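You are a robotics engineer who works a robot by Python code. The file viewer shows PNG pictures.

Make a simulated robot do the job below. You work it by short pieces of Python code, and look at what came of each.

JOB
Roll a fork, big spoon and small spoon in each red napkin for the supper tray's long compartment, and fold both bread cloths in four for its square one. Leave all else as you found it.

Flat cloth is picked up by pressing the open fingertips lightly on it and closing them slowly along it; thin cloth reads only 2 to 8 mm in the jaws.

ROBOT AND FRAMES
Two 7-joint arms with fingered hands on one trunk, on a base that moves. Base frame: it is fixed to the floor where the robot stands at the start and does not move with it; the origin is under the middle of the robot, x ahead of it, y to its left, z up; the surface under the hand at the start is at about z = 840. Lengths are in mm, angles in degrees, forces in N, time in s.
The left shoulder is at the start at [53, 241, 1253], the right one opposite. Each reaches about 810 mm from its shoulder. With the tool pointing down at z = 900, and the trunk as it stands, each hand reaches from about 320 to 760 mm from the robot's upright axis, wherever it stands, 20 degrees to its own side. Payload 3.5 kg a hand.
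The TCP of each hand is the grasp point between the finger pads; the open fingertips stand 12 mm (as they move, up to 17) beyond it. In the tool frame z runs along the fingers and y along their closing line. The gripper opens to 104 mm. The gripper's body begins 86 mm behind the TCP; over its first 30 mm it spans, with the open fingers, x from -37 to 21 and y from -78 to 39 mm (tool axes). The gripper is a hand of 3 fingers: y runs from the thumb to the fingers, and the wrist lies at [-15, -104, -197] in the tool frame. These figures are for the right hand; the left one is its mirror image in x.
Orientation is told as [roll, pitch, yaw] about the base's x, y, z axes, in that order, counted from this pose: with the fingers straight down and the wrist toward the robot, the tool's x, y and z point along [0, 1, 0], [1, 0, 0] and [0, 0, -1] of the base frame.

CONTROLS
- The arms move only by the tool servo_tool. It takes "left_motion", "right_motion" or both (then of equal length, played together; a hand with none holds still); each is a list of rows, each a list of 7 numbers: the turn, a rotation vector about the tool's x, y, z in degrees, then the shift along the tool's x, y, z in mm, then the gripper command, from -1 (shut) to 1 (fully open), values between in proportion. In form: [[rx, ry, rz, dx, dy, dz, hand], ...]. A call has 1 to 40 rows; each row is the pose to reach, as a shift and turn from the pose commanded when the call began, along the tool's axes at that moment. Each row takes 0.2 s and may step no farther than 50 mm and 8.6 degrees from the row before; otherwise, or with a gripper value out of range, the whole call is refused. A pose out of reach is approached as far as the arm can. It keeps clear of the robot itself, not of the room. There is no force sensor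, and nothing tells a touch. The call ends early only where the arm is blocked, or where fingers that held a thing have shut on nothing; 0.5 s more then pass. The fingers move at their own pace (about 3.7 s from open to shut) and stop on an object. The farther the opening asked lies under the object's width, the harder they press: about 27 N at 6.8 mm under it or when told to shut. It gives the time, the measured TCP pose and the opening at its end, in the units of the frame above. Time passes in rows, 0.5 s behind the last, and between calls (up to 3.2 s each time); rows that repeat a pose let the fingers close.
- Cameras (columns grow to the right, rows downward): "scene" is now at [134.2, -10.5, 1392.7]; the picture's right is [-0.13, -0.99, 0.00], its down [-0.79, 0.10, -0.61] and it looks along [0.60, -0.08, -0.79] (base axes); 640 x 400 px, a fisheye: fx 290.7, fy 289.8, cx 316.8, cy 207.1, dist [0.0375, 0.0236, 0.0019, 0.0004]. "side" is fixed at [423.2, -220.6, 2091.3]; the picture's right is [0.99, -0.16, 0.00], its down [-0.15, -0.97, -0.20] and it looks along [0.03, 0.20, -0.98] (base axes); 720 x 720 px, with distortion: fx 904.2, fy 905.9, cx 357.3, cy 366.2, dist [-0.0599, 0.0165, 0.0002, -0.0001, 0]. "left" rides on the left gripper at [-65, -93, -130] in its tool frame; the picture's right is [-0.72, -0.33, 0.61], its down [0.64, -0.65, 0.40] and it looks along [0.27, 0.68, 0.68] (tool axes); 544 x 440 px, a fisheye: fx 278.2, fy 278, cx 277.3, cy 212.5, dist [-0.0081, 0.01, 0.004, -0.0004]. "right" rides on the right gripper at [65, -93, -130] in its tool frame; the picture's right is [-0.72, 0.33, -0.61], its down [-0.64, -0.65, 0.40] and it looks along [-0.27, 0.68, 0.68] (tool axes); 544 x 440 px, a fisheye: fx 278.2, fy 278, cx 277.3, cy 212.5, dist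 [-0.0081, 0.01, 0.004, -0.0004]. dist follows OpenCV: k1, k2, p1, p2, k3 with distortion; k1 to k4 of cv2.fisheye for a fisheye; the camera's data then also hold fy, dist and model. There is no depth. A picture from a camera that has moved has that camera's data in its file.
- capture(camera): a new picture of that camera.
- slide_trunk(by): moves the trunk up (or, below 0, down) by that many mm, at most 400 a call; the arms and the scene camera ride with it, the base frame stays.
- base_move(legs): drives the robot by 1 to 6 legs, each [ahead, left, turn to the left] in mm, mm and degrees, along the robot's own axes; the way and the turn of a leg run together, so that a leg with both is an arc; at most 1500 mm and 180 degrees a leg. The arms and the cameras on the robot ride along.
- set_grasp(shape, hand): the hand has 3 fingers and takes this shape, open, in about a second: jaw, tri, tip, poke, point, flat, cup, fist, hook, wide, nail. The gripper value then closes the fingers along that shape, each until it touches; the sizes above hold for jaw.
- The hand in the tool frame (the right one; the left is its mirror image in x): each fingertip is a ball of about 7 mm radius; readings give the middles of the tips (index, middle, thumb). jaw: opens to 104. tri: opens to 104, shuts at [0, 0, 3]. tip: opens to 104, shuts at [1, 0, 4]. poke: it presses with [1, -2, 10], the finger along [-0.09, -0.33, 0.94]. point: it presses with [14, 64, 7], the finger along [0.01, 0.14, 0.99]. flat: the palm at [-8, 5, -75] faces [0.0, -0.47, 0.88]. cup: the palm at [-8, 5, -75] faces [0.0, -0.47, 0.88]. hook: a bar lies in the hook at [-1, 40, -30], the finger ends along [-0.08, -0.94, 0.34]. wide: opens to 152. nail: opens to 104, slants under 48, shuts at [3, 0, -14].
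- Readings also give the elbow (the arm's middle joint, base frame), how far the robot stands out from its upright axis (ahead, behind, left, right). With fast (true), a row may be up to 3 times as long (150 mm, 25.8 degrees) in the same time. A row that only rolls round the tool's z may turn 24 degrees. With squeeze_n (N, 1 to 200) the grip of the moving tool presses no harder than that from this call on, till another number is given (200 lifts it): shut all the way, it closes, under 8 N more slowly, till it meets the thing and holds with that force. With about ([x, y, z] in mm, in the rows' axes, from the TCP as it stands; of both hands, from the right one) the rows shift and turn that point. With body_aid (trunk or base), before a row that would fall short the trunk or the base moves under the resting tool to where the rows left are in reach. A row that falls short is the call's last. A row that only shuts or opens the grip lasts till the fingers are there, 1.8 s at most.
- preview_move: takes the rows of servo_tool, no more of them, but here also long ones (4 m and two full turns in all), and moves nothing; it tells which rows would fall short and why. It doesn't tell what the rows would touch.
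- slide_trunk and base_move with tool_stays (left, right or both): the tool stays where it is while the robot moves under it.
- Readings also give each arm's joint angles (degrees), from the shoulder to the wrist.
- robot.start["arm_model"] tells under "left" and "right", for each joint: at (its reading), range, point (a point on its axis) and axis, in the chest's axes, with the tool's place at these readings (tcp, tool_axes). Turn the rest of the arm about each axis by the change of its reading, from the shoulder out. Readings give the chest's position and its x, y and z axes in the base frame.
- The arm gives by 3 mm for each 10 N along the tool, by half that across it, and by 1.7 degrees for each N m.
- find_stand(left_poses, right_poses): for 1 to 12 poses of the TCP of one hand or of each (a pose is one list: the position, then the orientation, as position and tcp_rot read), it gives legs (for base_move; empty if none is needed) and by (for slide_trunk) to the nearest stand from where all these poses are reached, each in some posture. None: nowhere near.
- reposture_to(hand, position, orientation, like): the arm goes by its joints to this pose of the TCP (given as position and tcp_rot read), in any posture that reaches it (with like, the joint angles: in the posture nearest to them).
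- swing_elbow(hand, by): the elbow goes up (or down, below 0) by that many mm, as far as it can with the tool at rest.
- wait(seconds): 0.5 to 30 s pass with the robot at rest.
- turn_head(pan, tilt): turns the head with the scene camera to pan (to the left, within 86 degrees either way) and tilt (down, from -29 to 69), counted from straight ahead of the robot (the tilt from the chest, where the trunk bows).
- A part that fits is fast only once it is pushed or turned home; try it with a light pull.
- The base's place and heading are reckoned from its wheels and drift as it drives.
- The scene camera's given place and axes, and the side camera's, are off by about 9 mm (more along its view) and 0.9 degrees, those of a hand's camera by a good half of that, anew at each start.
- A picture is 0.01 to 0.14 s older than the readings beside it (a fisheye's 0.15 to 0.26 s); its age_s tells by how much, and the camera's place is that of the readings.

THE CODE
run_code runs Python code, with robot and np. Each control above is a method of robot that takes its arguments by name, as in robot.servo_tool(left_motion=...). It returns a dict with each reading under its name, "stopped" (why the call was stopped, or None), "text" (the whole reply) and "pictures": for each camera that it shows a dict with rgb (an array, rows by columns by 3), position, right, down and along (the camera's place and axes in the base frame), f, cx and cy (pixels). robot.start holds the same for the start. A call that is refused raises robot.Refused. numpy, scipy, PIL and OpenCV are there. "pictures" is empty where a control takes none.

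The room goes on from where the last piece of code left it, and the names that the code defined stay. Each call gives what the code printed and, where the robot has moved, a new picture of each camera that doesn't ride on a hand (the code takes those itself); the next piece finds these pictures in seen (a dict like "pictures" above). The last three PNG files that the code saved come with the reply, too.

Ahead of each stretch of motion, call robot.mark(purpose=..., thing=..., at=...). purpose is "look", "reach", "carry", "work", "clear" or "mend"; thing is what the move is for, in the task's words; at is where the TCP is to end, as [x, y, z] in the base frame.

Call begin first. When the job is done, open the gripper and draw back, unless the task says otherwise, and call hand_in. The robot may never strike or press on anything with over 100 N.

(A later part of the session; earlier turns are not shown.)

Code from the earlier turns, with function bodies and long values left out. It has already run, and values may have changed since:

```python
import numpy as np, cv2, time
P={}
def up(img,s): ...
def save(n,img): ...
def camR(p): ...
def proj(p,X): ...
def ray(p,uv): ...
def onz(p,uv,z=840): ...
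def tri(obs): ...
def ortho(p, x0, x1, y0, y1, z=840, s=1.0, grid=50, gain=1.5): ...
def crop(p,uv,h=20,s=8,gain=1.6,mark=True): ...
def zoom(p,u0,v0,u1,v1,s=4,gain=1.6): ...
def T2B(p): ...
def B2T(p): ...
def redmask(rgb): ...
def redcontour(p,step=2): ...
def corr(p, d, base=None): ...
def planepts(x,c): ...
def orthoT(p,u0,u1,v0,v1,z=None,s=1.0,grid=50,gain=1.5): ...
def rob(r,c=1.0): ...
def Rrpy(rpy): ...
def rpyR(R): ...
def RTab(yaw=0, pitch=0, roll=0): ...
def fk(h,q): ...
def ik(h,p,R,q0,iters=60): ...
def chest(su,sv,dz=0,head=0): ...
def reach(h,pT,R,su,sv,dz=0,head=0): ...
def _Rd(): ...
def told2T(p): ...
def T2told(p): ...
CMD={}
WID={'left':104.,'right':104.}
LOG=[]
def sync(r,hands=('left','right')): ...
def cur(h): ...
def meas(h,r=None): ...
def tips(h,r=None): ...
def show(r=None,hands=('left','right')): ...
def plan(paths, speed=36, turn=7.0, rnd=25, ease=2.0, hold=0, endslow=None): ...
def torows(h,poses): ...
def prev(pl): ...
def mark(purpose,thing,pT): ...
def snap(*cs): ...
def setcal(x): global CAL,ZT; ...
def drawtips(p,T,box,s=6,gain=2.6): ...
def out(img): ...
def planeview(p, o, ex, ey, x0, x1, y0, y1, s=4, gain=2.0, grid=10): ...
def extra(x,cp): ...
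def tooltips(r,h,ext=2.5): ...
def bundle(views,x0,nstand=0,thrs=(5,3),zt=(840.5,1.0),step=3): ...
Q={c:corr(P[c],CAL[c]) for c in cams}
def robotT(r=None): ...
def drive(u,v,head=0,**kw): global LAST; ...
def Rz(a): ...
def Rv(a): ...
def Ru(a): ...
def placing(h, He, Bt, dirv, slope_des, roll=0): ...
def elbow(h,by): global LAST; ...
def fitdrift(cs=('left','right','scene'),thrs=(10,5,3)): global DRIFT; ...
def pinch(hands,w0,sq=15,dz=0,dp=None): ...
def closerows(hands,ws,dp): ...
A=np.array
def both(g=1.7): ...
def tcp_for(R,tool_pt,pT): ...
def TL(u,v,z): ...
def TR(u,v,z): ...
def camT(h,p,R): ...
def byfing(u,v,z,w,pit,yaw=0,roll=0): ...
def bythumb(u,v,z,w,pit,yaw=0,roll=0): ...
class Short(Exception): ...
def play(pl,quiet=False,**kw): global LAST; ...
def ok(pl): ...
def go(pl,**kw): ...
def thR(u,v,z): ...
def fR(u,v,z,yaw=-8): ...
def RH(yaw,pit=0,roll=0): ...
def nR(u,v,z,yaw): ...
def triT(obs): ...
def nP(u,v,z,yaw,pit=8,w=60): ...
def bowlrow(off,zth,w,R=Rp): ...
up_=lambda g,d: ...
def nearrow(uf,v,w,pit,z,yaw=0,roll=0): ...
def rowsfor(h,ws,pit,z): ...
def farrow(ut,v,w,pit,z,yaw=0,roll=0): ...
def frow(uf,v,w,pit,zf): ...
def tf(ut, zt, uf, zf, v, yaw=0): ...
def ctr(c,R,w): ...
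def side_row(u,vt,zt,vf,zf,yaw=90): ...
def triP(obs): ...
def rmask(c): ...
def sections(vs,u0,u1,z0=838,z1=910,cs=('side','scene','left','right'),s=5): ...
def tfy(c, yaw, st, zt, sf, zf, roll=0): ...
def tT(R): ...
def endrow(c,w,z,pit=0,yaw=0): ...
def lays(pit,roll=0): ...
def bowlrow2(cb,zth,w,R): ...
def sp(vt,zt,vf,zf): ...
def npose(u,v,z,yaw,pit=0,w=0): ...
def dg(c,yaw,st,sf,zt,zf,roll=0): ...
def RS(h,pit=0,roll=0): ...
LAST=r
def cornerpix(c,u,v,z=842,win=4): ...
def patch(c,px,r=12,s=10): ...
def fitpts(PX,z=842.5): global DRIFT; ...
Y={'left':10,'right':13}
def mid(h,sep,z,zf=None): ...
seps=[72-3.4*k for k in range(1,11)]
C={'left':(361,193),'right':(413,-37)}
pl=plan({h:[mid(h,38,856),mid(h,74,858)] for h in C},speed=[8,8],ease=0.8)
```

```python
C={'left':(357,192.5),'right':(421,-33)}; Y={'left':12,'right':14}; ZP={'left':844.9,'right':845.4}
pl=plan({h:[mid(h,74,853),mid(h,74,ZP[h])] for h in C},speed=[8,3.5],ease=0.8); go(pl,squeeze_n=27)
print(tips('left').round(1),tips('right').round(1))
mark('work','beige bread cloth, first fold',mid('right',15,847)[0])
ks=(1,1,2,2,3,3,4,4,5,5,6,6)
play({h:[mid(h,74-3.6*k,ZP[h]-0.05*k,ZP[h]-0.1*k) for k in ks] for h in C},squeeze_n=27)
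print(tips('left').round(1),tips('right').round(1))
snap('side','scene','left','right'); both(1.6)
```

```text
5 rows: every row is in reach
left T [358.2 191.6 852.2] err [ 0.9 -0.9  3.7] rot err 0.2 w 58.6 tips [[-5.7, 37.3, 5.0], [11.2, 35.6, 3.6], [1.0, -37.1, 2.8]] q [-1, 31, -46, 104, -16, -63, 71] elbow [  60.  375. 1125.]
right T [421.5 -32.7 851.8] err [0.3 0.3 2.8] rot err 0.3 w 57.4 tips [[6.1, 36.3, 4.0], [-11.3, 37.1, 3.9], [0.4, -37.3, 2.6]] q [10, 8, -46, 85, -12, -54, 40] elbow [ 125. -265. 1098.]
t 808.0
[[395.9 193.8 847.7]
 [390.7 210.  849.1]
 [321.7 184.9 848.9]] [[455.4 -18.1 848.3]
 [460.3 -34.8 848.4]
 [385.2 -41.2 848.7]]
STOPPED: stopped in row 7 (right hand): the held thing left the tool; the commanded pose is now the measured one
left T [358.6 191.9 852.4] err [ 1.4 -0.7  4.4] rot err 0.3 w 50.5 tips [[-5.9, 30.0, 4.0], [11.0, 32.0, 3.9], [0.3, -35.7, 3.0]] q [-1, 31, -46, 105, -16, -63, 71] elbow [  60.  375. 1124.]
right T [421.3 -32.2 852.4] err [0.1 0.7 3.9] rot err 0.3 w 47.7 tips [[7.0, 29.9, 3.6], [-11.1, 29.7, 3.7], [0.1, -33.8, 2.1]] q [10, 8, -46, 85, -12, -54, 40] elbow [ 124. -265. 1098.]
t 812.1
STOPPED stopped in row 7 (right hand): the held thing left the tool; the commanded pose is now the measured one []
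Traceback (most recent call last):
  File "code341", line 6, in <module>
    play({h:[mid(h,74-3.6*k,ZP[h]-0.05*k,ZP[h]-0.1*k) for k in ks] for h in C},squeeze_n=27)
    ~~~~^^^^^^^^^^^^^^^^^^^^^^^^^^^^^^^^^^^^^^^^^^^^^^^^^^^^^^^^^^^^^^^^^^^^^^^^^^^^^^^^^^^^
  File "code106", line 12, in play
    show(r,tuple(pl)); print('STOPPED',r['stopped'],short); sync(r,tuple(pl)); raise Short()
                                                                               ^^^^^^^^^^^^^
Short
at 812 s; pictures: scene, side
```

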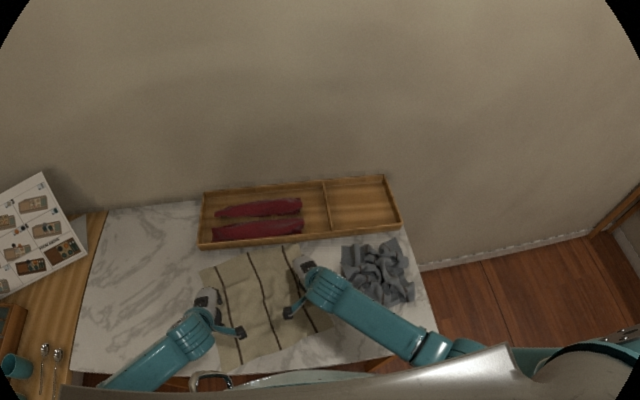

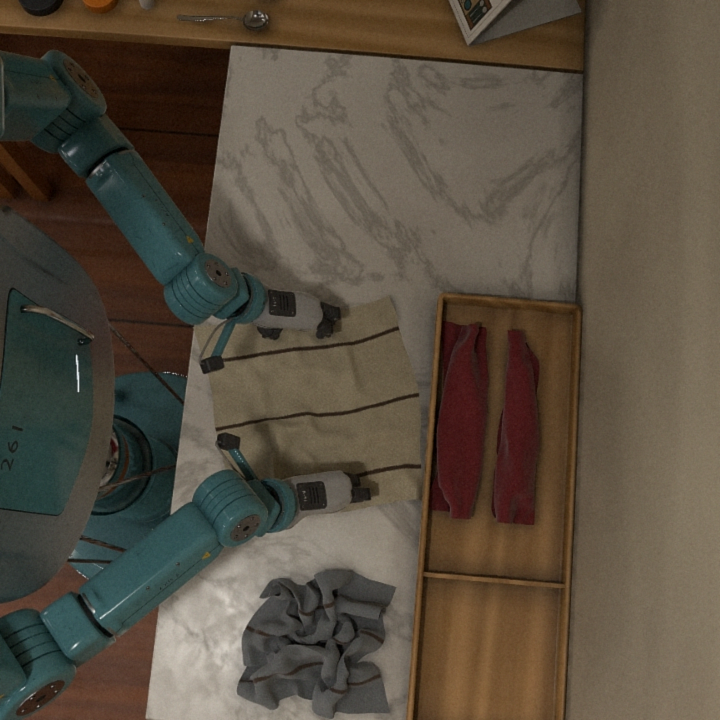

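```python
print(LAST['text'][:900])
WID['left']=LAST['left_width']; WID['right']=LAST['right_width']
snap('side','scene','left','right'); both(1.6)
print(tips('left').round(1),tips('right').round(1))
```

```text
t: 812.1
left_position: [393.3, 94.1, 852.4]
left_tcp_rot: [-0.2, -0.8, -3.5]
left_width: 50.5
left_shape: jaw
left_fingertips: [[-5.9, 30.0, 4.0], [11.0, 32.0, 3.9], [0.3, -35.7, 3.0]]
left_joint angles: [-1.1, 31.4, -46.2, 104.6, -16.5, -63.0, 70.9]
left_elbow: [154.0, 350.0, 1124.0]
right_position: [394.0, -138.6, 852.4]
right_tcp_rot: [0.1, -0.7, -1.7]
right_width: 47.7
right_shape: jaw
right_fingertips: [[7.0, 29.9, 3.6], [-11.1, 29.7, 3.7], [0.1, -33.8, 2.1]]
right_joint angles: [9.8, 7.7, -46.2, 85.3, -11.8, -54.5, 40.0]
right_elbow: [45.1, -284.0, 1098.0]
left joints allow a turn about the tool's z of: [70.0, -70.0]
right joints allow a turn about the tool's z of: [20.0, -120.0]
trunk travel left (down, up): [-488.0, 266.0]
robot x, y, heading: [23.1, -10.1, -14.9]
stands out: [460.0, 240.0, 460.0, 330.0]
chest position: [30.7, -10.5, 1393.8]
chest axes: [[0.9671, -0.2532, -0.026
[[389.3 192.3 848.8]
 [387.7 209.3 848.9]
 [323.7 184.8 848.9]] [[448.7 -18.3 849.2]
 [452.8 -35.9 849. ]
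 [388.5 -40.2 849.9]]
at 812 s; pictures: p517.png
```

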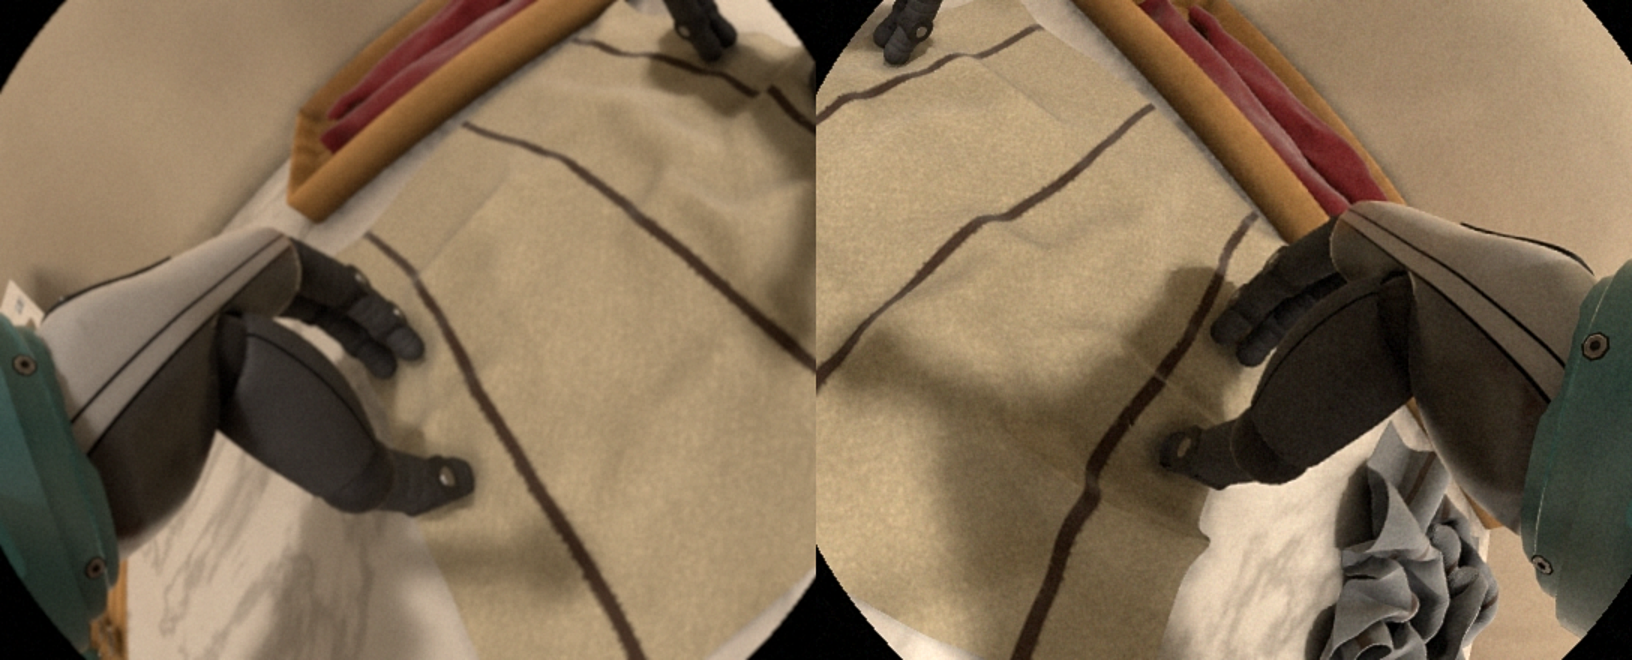

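```python
print(LAST['text'][900:])
r_=robot.preview_move(left_motion=[[0,0,0,0,0,0,0]],right_motion=[[0,0,0,0,0,0,0]]); print(r_['text'])
for r_ in LOG:
    if r_.get('stopped'): print(r_['t'],r_['stopped'])
```

```text
], [0.2533, 0.9674, 0.0], [0.0251, -0.0066, 0.9997]]
head pan, tilt: [-7.3, 52.5]
stopped in row 7 (right hand): the held thing left the tool; the commanded pose is now the measured one
every row is in reach
left fingertips at the last pose, as now bent (base frame): [[423.0, 86.0, 848.0], [426.0, 103.0, 848.0], [358.0, 96.0, 848.0]]
right fingertips at the last pose, as now bent (base frame): [[424.0, -134.0, 849.0], [424.0, -151.0, 849.0], [360.0, -138.0, 849.0]]
10.2 stopped in row 6 (right hand): the held thing left the tool; the commanded pose is now the measured one
40.7 stopped in row 5 (left hand): the held thing left the tool; the commanded pose is now the measured one
296.8 stopped in row 4 (right hand): the held thing left the tool; the commanded pose is now the measured one
539.3 stopped in row 5 (right hand): the held thing left the tool; the commanded pose is now the measured one
566.2 stopped in row 6 (right hand): the held thing left the tool; the commanded pose is now the measured one
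586.3 stopped in row 5 (right hand): the held thing left the tool; the commanded pose is now the measured one
606.3 stopped in row 4 (right hand): the held thing left the tool; the commanded pose is now the measured one
614.1 stopped in row 13 (right hand): the held thing left the tool; the commanded pose is now the measured one
621.8 stopped in row 4 (right hand): the held thing left the tool; the commanded pose is now the measured one
812.1 stopped in row 7 (right hand): the held thing left the tool; the commanded pose is now the measured one
at 812 s; pictures: scene, side
```

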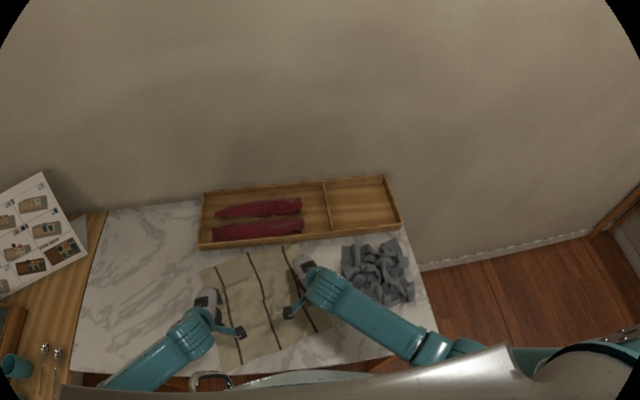

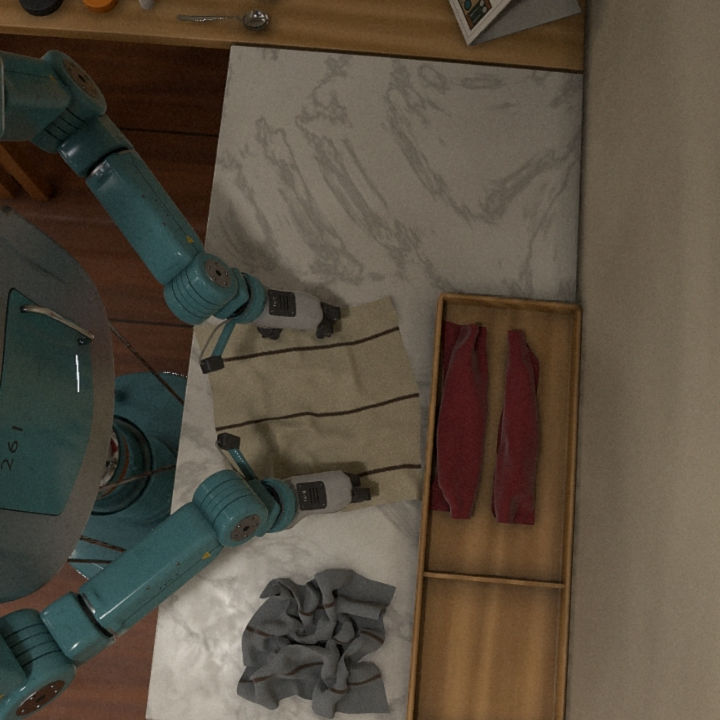

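```python
import re,ast
def truez(hands=('left','right'),apply=True):
    res={h:[] for h in hands}
    for s in np.arange(0,1,0.125):
        a={}
        for h in hands:
            d=CMD[h][1].T@A([0,0,s]); a[h+'_motion']=[[0,0,0,float(d[0]),float(d[1]),float(d[2]),float(np.clip(2*WID[h]/104-1,-1,1))]]
        t=robot.preview_move(**a)['text']
        for h in hands:
            m=re.search(h+r' fingertips at the last pose[^:]*: (\[\[.*?\]\])',t); res[h].append(A(ast.literal_eval(m.group(1)))[:,2]-s)
    for h in hands:
        z=np.mean(res[h],0); mine=(CMD[h][0]+A(LAST[h+'_fingertips'])@CMD[h][1].T)[:,2]
        print(h,'true-mine',(z-mine).round(2))
        if apply: CMD[h]=(CMD[h][0]+A([0,0,np.mean(z-mine)]),CMD[h][1])
truez()
print(cur('left')[0],cur('right')[0])
```

```text
left true-mine [-0.53 -0.72 -0.59]
right true-mine [-0.62 -0.48 -1.32]
[358.62970395 191.87148843 851.78767115] [421.30040717 -32.2315302  851.59285544]
at 812 s; pictures: scene, side
```

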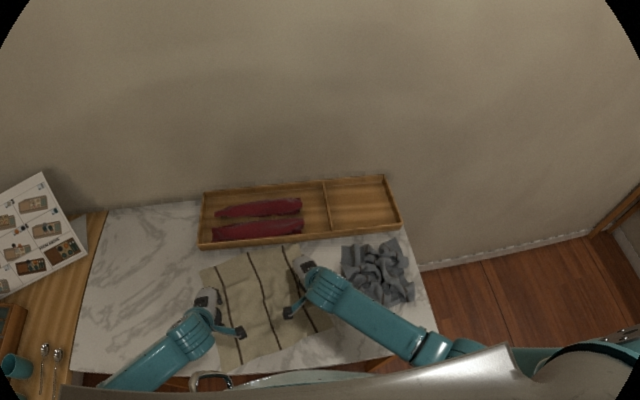

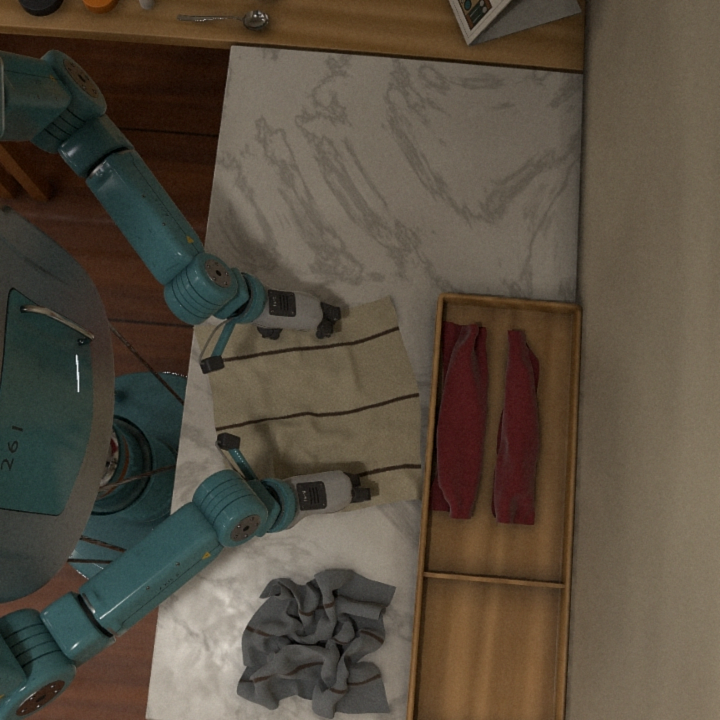

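```python
S0={'left':64.6,'right':62}
ks=(0,1,1,2,2,3,3,4,4,5,5)
play({h:[mid(h,S0[h]-3.6*k,846.9-0.05*k,846.8-0.08*k) for k in ks] for h in C},squeeze_n=27)
print(tips('left').round(1),tips('right').round(1))
snap('side','scene','left','right'); both(1.6)
```

```text
STOPPED: stopped in row 11 (left hand): the held thing left the tool; the commanded pose is now the measured one
left T [358.1 192.2 852.8] err [ 0.9 -0.4  2.7] rot err 0.2 w 36.9 tips [[-6.8, 23.0, 4.3], [10.9, 24.8, 3.4], [0.1, -28.4, 3.2]] q [-1, 32, -46, 105, -16, -63, 71] elbow [  60.  376. 1125.]
right T [421.7 -32.7 851.7] err [0.5 0.2 1.6] rot err 0.3 w 20.8 tips [[6.4, 15.5, 3.7], [-11.1, 18.6, 3.8], [0.3, -15.5, 0.7]] q [10, 8, -46, 85, -12, -54, 40] elbow [ 124. -265. 1098.]
t 817.5
STOPPED stopped in row 11 (left hand): the held thing left the tool; the commanded pose is now the measured one []
Traceback (most recent call last):
  File "code345", line 3, in <module>
    play({h:[mid(h,S0[h]-3.6*k,846.9-0.05*k,846.8-0.08*k) for k in ks] for h in C},squeeze_n=27)
    ~~~~^^^^^^^^^^^^^^^^^^^^^^^^^^^^^^^^^^^^^^^^^^^^^^^^^^^^^^^^^^^^^^^^^^^^^^^^^^^^^^^^^^^^^^^^
  File "code106", line 12, in play
    show(r,tuple(pl)); print('STOPPED',r['stopped'],short); sync(r,tuple(pl)); raise Short()
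                                                                               ^^^^^^^^^^^^^
Short
at 818 s; pictures: scene, side
```

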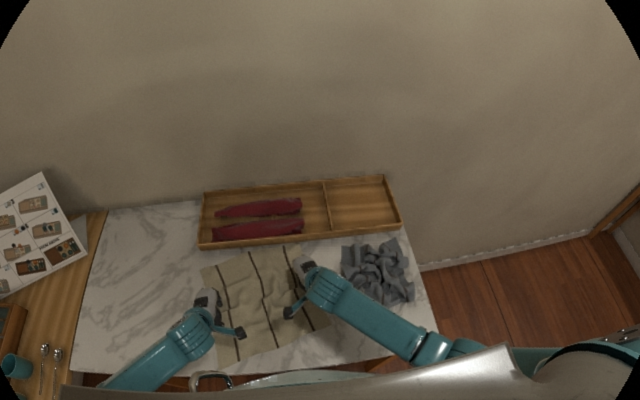

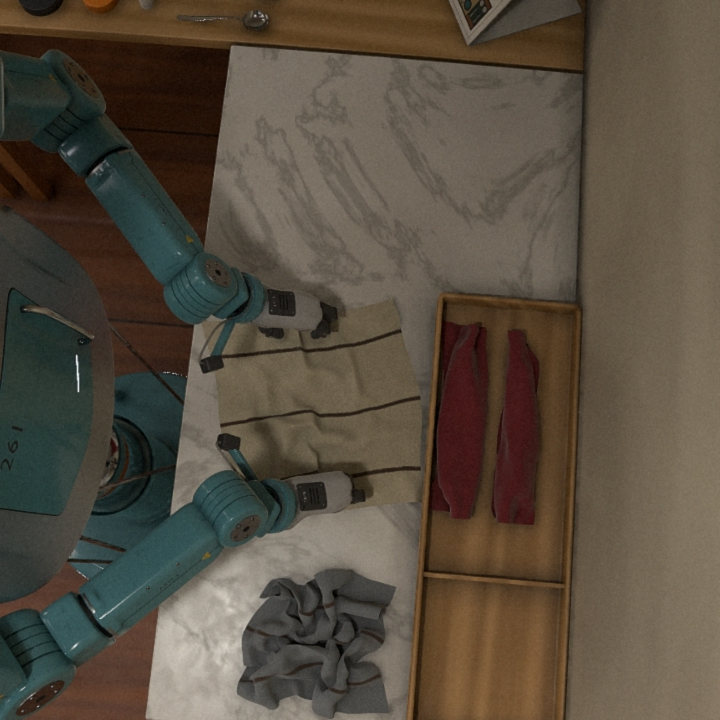

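```python
WID['left']=LAST['left_width']; WID['right']=LAST['right_width']; truez()
snap('side','scene','left','right'); both(1.6)
print(tips('left').round(1),tips('right').round(1))
out(np.concatenate([orthoT(Q[c],190,570,-120,280,s=2.0,gain=1.7,z=842.5,grid=20) for c in ('side','scene')],1))
out(np.concatenate([zoom(P['left'],420,0,544,110,7,1.7),zoom(P['right'],0,0,124,110,7,1.7)],1))
```

```text
left true-mine [-0.24 -1.23 -0.44]
right true-mine [-0.04  0.05 -2.1 ]
[[382.1 190.3 848.8]
 [380.2 207.9 849.7]
 [330.4 186.4 849.3]] [[435.3 -22.8 848.2]
 [442.5 -39.1 848.1]
 [406.6 -36.1 850.8]]
at 818 s; pictures: scene, side, p518.png, p519.png, p520.png
```

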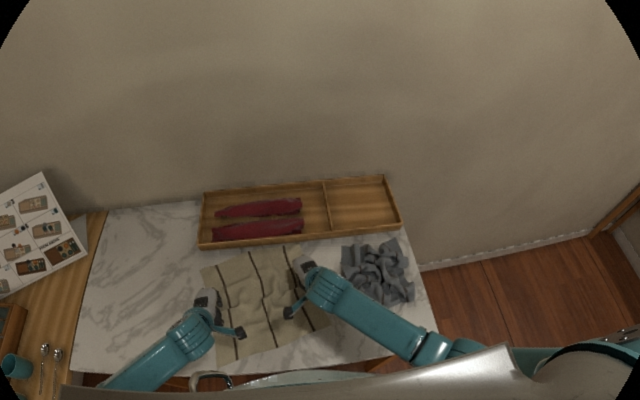

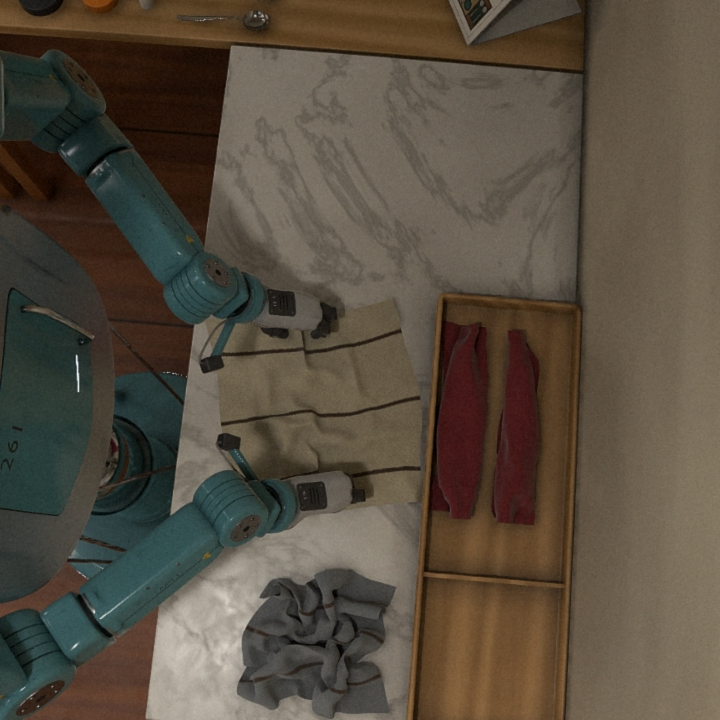

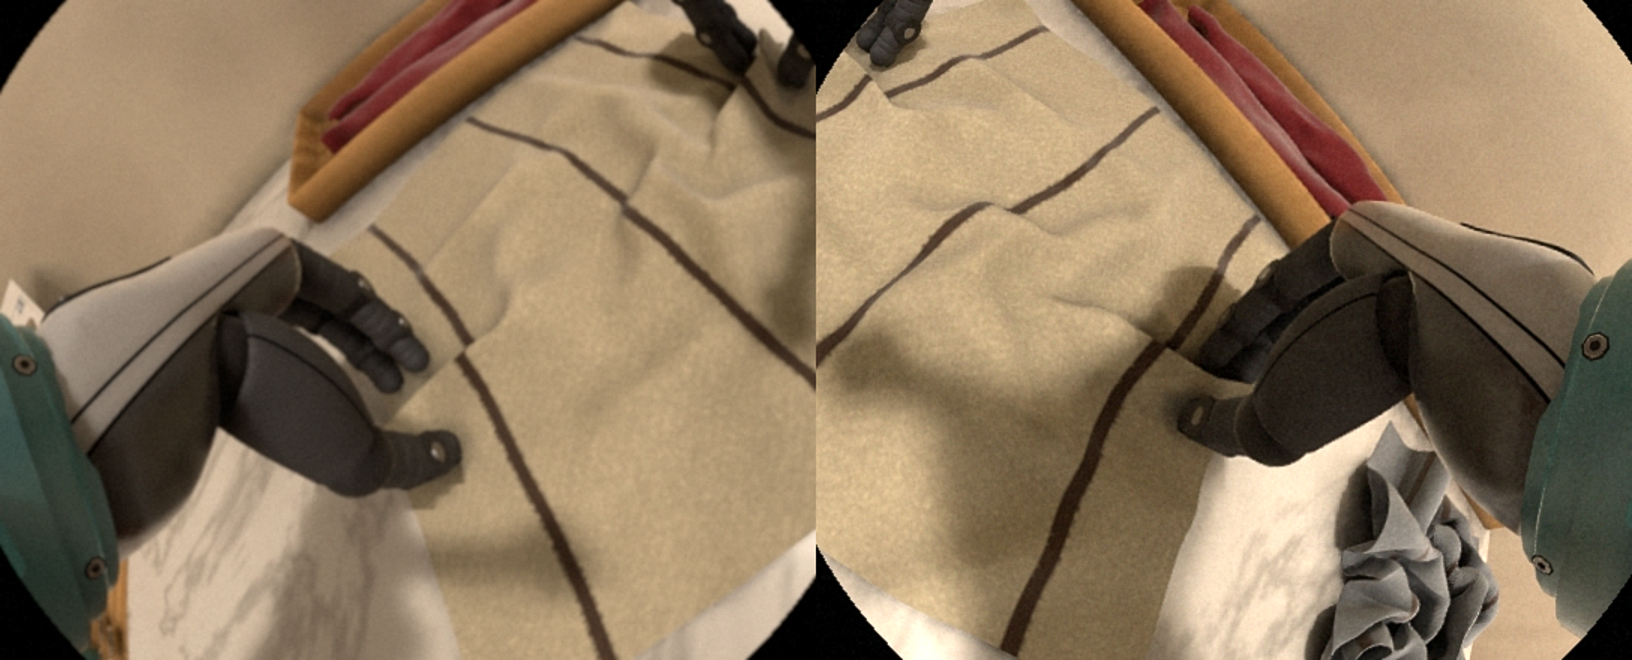

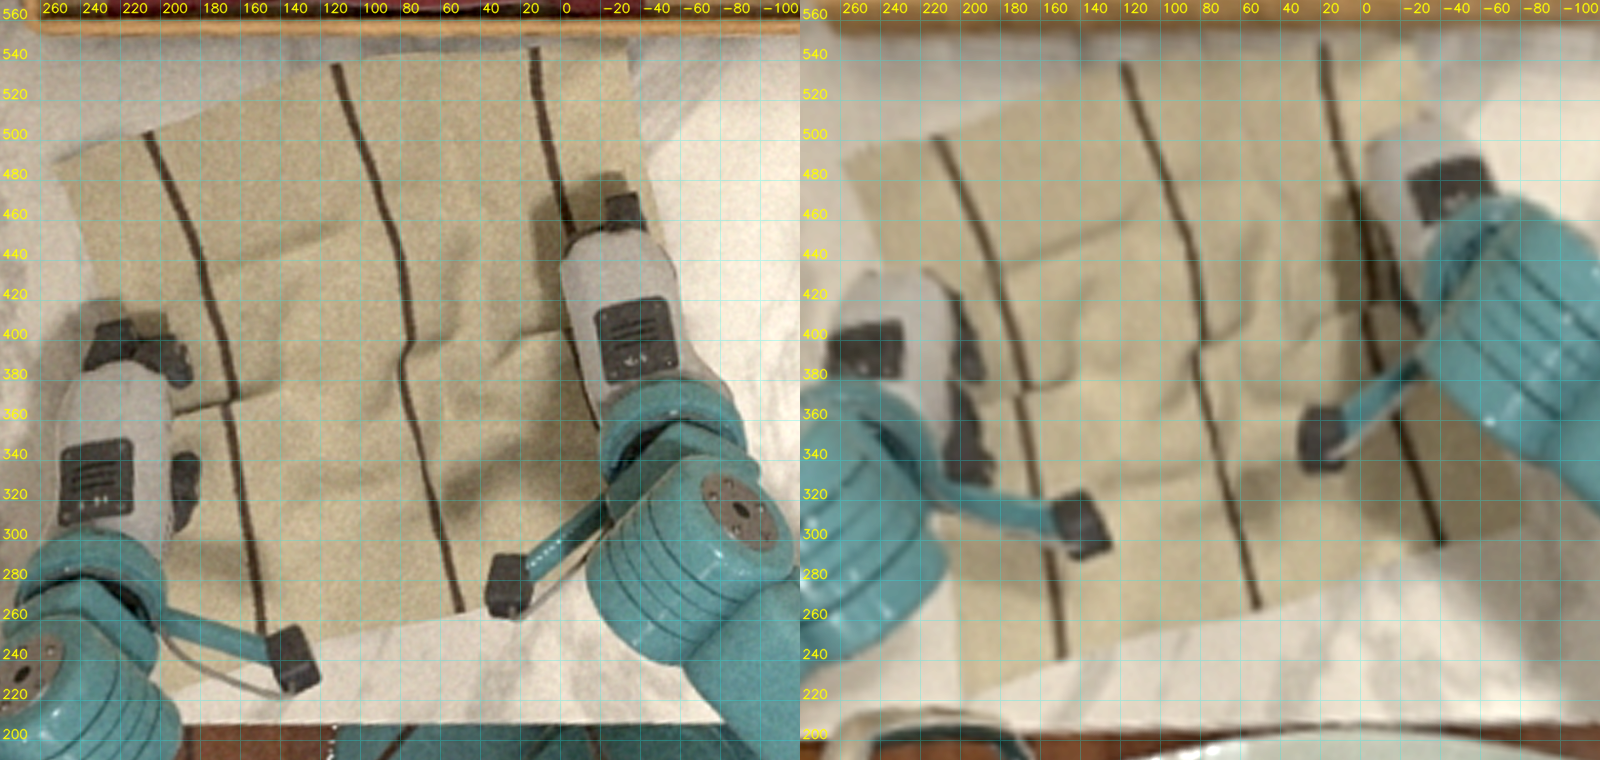

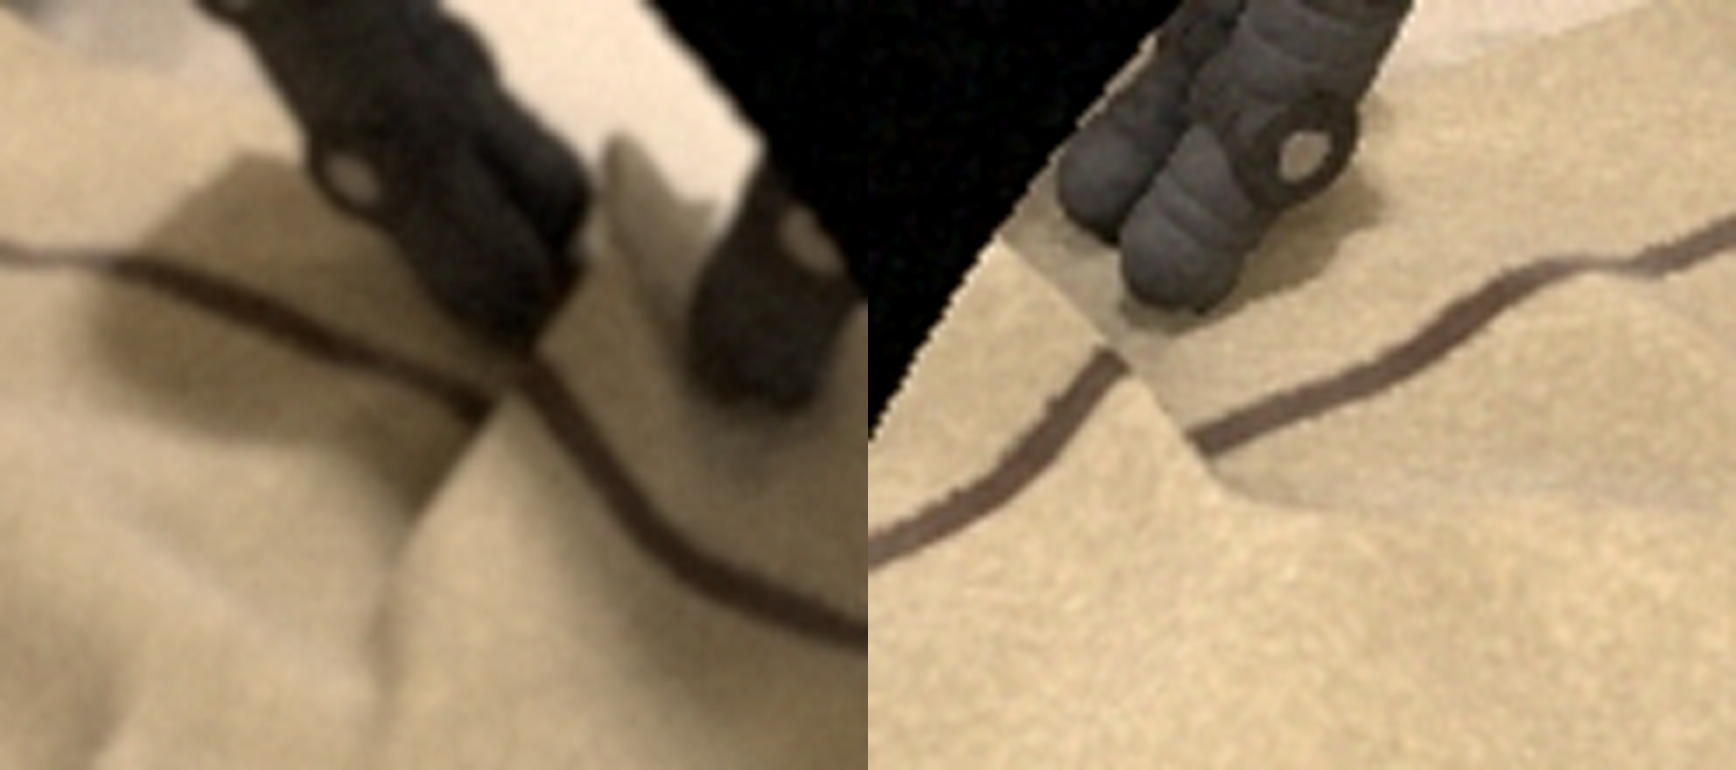

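```python
def playc(pl,**kw):
    # go on after a false 'held thing left' stop
    n=len(next(iter(pl.values()))); i=0
    while i<n:
        try:
            return play({h:v[i:] for h,v in pl.items()},quiet=False,**kw)
        except Short:
            s=LAST['stopped'] or ''
            if 'held thing left' not in s: raise
            i+=int(re.search(r'row (\d+)',s).group(1))
            for h in pl: WID[h]=LAST[h+'_width']
            truez(tuple(pl))
ks=(1,1,2,2,3,3,4,4,5,5,6,6)
pl={'left':[dg(C['left'],Y['left'],-26.5+3.6*k,25,847.6,846.4) for k in ks],
    'right':[dg(C['right'],Y['right'],-17+3.4*max(0,k-4),18.5,847.3,846.2) for k in ks]}
playc(pl,squeeze_n=27)
print(tips('left').round(1),tips('right').round(1))
snap('side','scene','left','right'); both(1.6)
out(np.concatenate([zoom(P['left'],420,0,544,110,7,1.7),zoom(P['right'],0,0,124,110,7,1.7)],1))
```

```text
left T [367.4 194.8 851.2] err [0.2 0.1 0.7] rot err 0.4 w 13.9 tips [[-6.4, 10.5, 2.3], [10.6, 11.3, 2.3], [-1.1, -4.5, -0.4]] q [1, 31, -46, 103, -14, -63, 69] elbow [  68.  374. 1124.]
right T [425.6 -31.4 850.9] err [0.3 0.5 0.6] rot err 0.3 w 10.5 tips [[5.9, 8.8, 3.1], [-11.6, 9.2, 1.5], [0.4, -3.6, 0.1]] q [11, 7, -46, 84, -10, -55, 39] elbow [ 131. -261. 1099.]
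t 821.0
[[379.  190.7 848.9]
 [376.2 207.5 848.9]
 [363.2 192.8 851.6]] [[432.8 -23.6 847.8]
 [437.3 -40.5 849.4]
 [422.1 -31.9 850.8]]
at 821 s; pictures: scene, side, p521.png, p522.png
```

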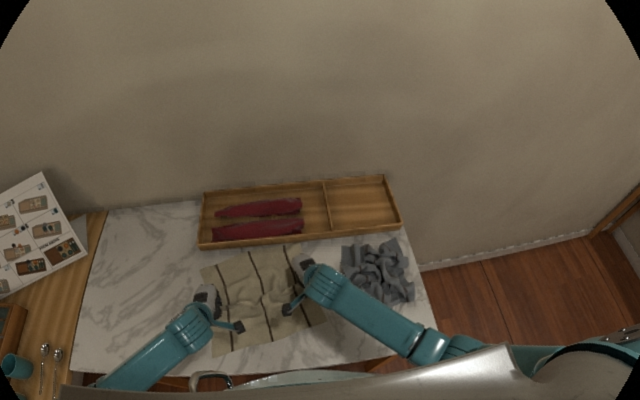

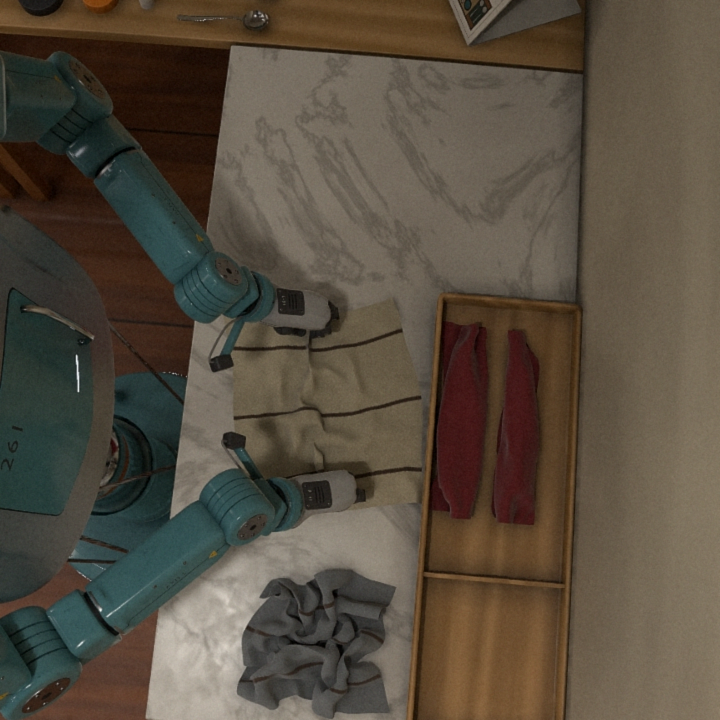

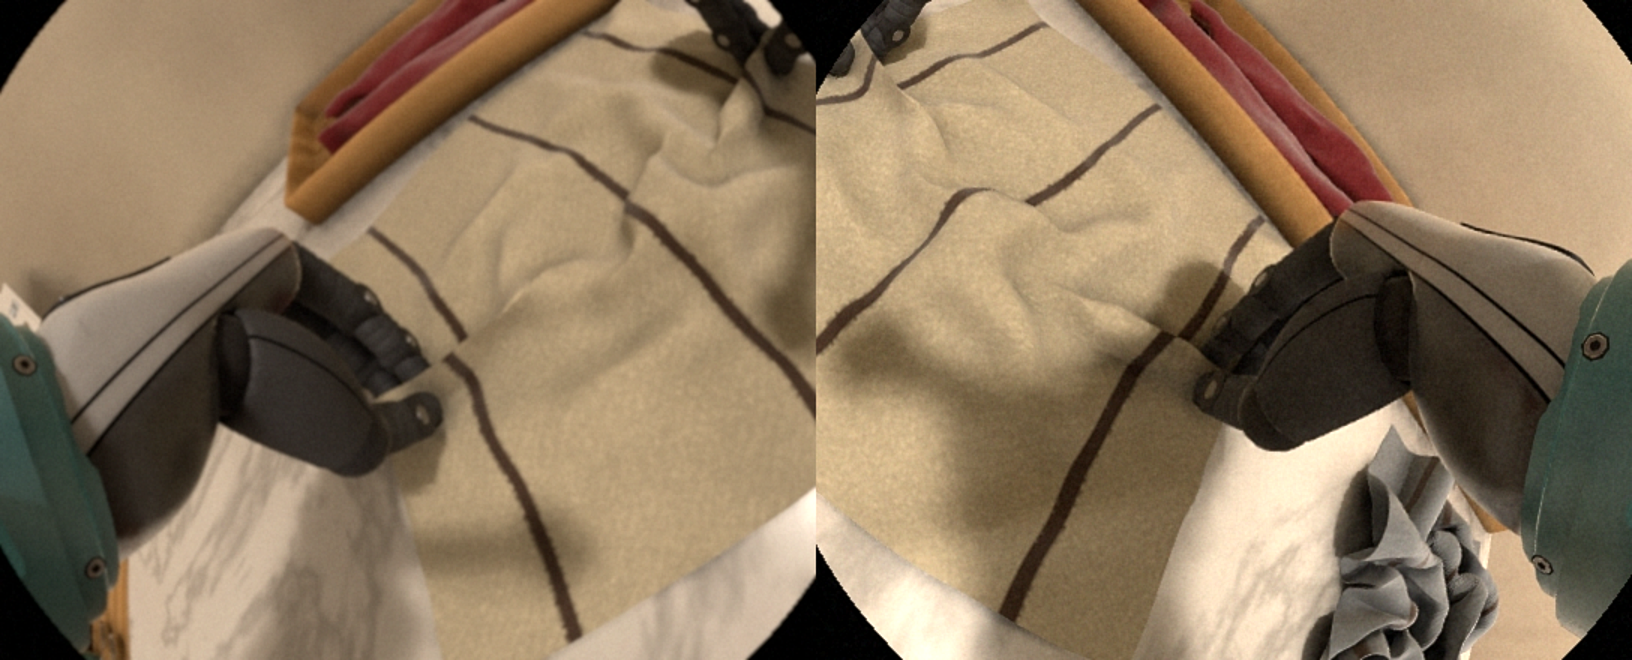

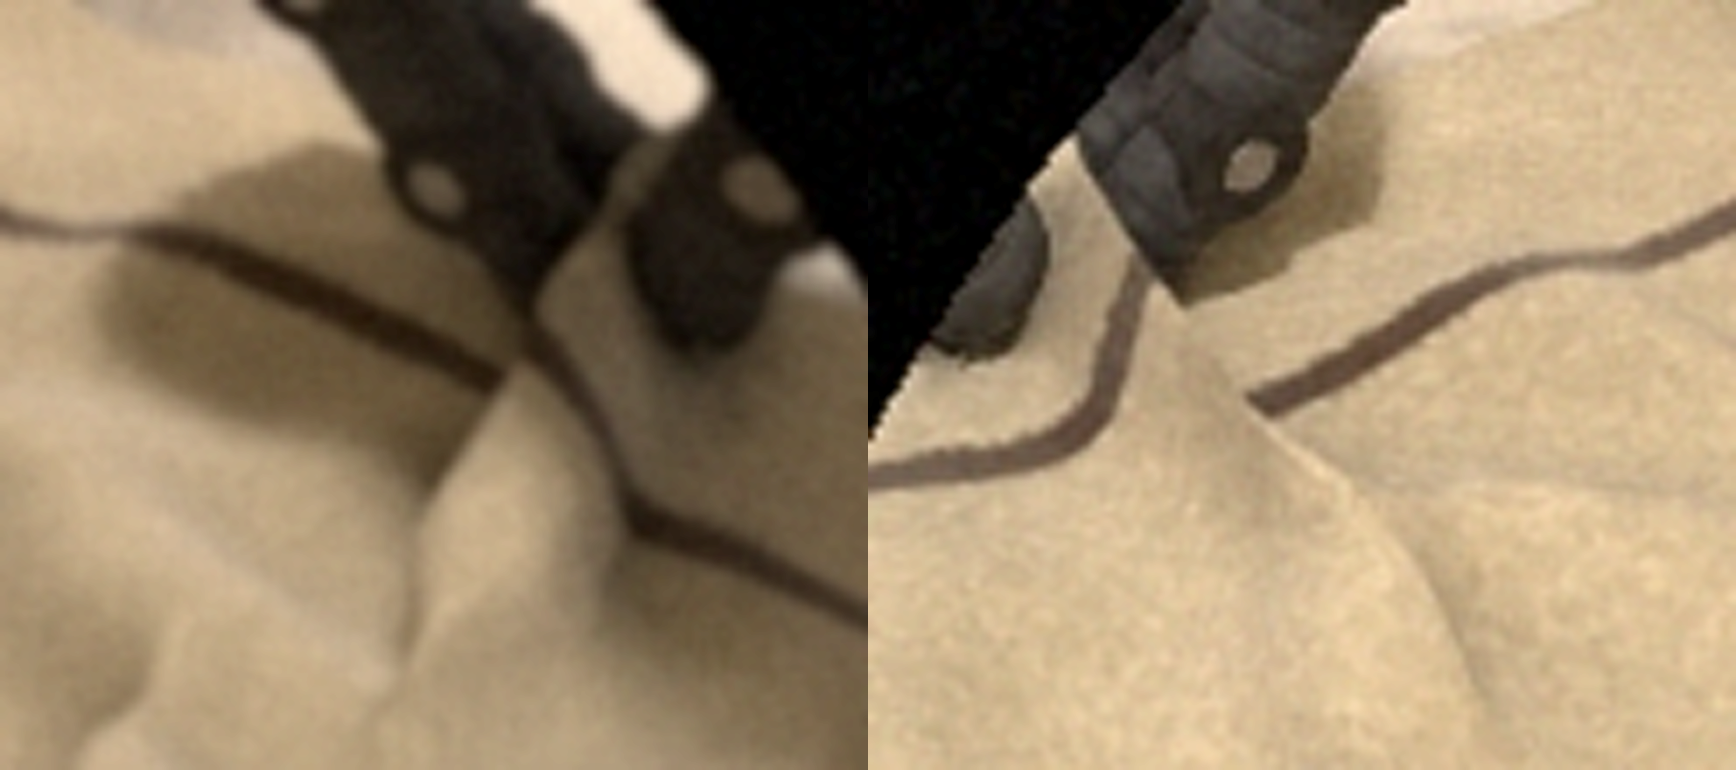

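```python
pL,RL,_=cur('left'); pR,RR,_=cur('right')
playc({'left':[(pL+[1.5,0,0.5],RL,9),(pL+[2,0,0.5],RL,0),(pL+[2,0,0.5],RL,0),(pL+[2,0,0.5],RL,0)],'right':[(pR+[0.5,0,0.5],RR,9),(pR+[1,0,0.5],RR,0),(pR+[1,0,0.5],RR,0),(pR+[1,0,0.5],RR,0)]},squeeze_n=27)
pl=plan({'left':[(A([370,197,880.]),RTab(12,0,0),0),(A([385,190,930.]),RTab(8,0,0),0)],'right':[(A([426,-34,880.]),RTab(13,0,0),0),(A([424,-47,930.]),RTab(9,0,0),0)]},speed=[7,12],ease=1.5); go(pl)
snap('side','scene','left','right'); both(1.6)
```

```text
left T [369.8 194.9 854.1] err [0.7 0.2 3.1] rot err 0.5 w 0.0 tips [[-7.1, 6.7, 5.0], [10.2, 5.9, 5.6], [-1.2, -6.1, 5.2]] q [1, 31, -46, 103, -14, -63, 69] elbow [  69.  374. 1124.]
right T [426.5 -31.4 852.9] err [0.1 0.5 2.1] rot err 0.3 w 0.0 tips [[7.3, 5.3, 5.8], [-12.8, 1.1, 4.2], [-0.6, -4.5, 4.6]] q [11, 7, -46, 84, -10, -55, 39] elbow [ 131. -261. 1099.]
t 823.8
11 rows: every row is in reach
left T [385.4 189.9 930.3] err [ 0.4 -0.1  0.3] rot err 0.3 w 0.0 tips [[-7.7, 5.3, 4.7], [9.1, 5.7, 6.5], [-1.2, -6.1, 5.2]] q [4, 35, -43, 117, -5, -73, 61] elbow [  86.  392. 1137.]
right T [424.3 -47.  930.6] err [0.3 0.  0.6] rot err 0.2 w 0.0 tips [[7.3, 5.3, 5.8], [-13.5, -0.2, 3.9], [-0.6, -4.5, 4.6]] q [12, 12, -46, 102, -8, -72, 42] elbow [ 135. -284. 1103.]
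t 826.6
at 827 s; pictures: scene, side, p523.png
```

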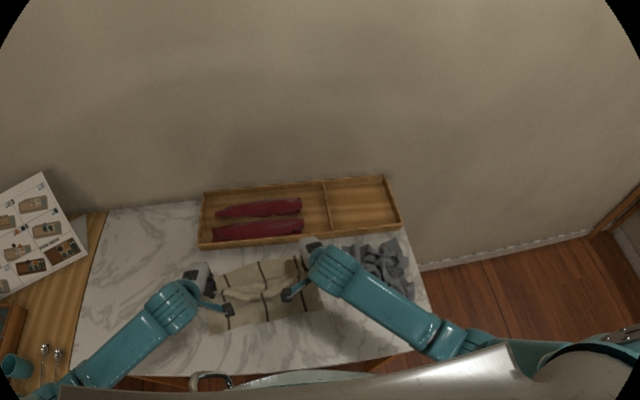

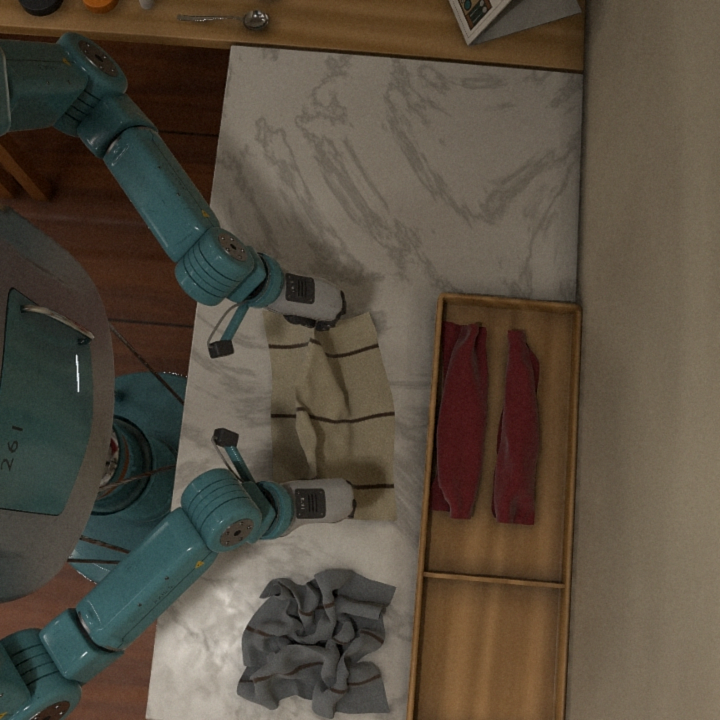

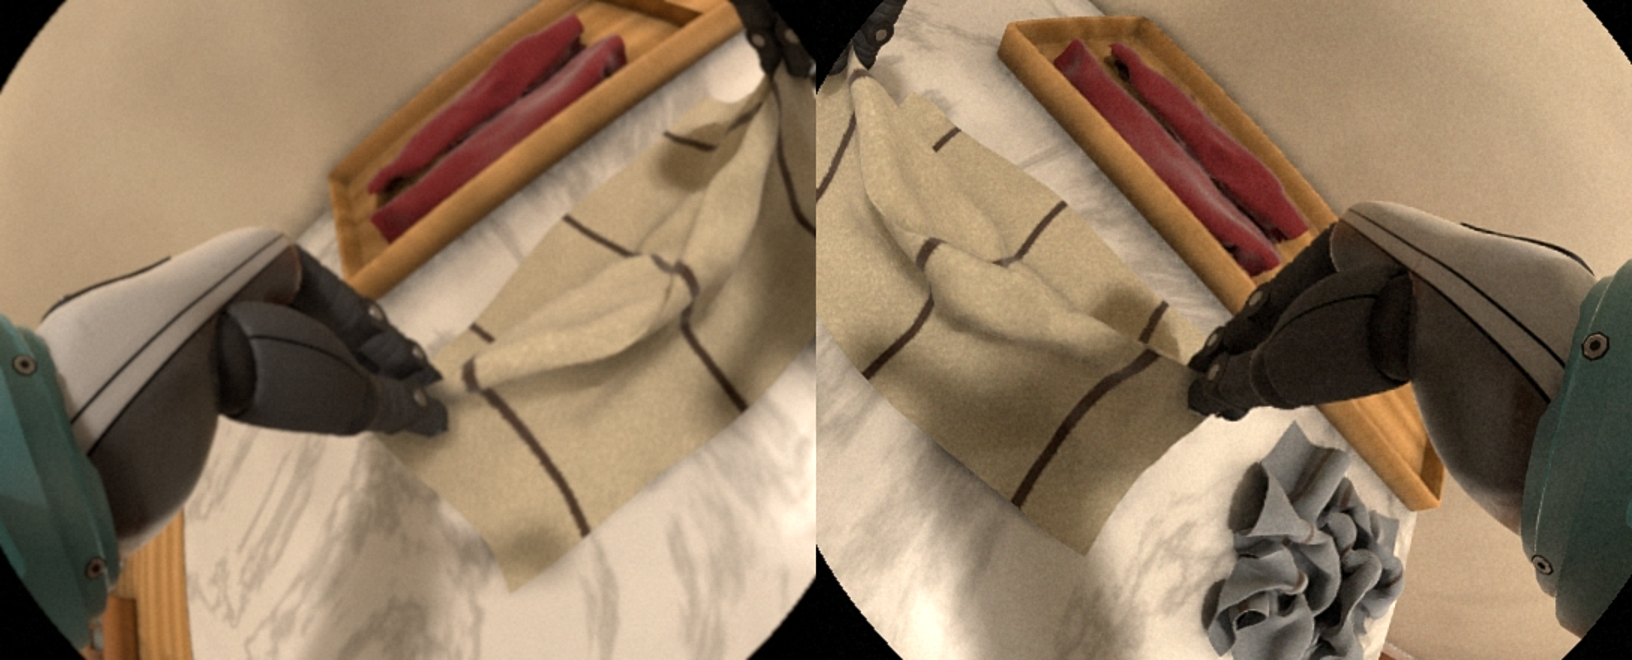

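```python
pl=plan({'left':[(A([430,170,975.]),RTab(2,-3,0),0),(A([455,158,1000.]),RTab(0,-5,0),0)],'right':[(A([445,-76,975.]),RTab(3,-3,0),0),(A([455,-89,1000.]),RTab(0,-5,0),0)]},speed=[13,12],ease=2); go(pl)
snap('side','scene','left','right'); both(1.6)
out(zoom(P['scene'],180,220,380,360,6,1.8))
```

```text
11 rows: every row is in reach
left T [ 455.   158.1 1000.4] err [0.  0.1 0.4] rot err 0.5 w 0.0 tips [[-7.7, 5.3, 4.7], [9.1, 5.7, 6.5], [-1.1, -5.5, 4.4]] q [18, 32, -44, 117, 3, -77, 51] elbow [ 148.  378. 1143.]
right T [ 455.1  -89.4 1000.5] err [ 0.1 -0.4  0.5] rot err 0.2 w 0.0 tips [[7.3, 5.3, 5.8], [-13.5, -0.2, 3.9], [-0.6, -4.5, 4.6]] q [14, 13, -40, 113, -11, -82, 43] elbow [ 145. -294. 1106.]
t 830.2
at 830 s; pictures: scene, side, p524.png, p525.png
```

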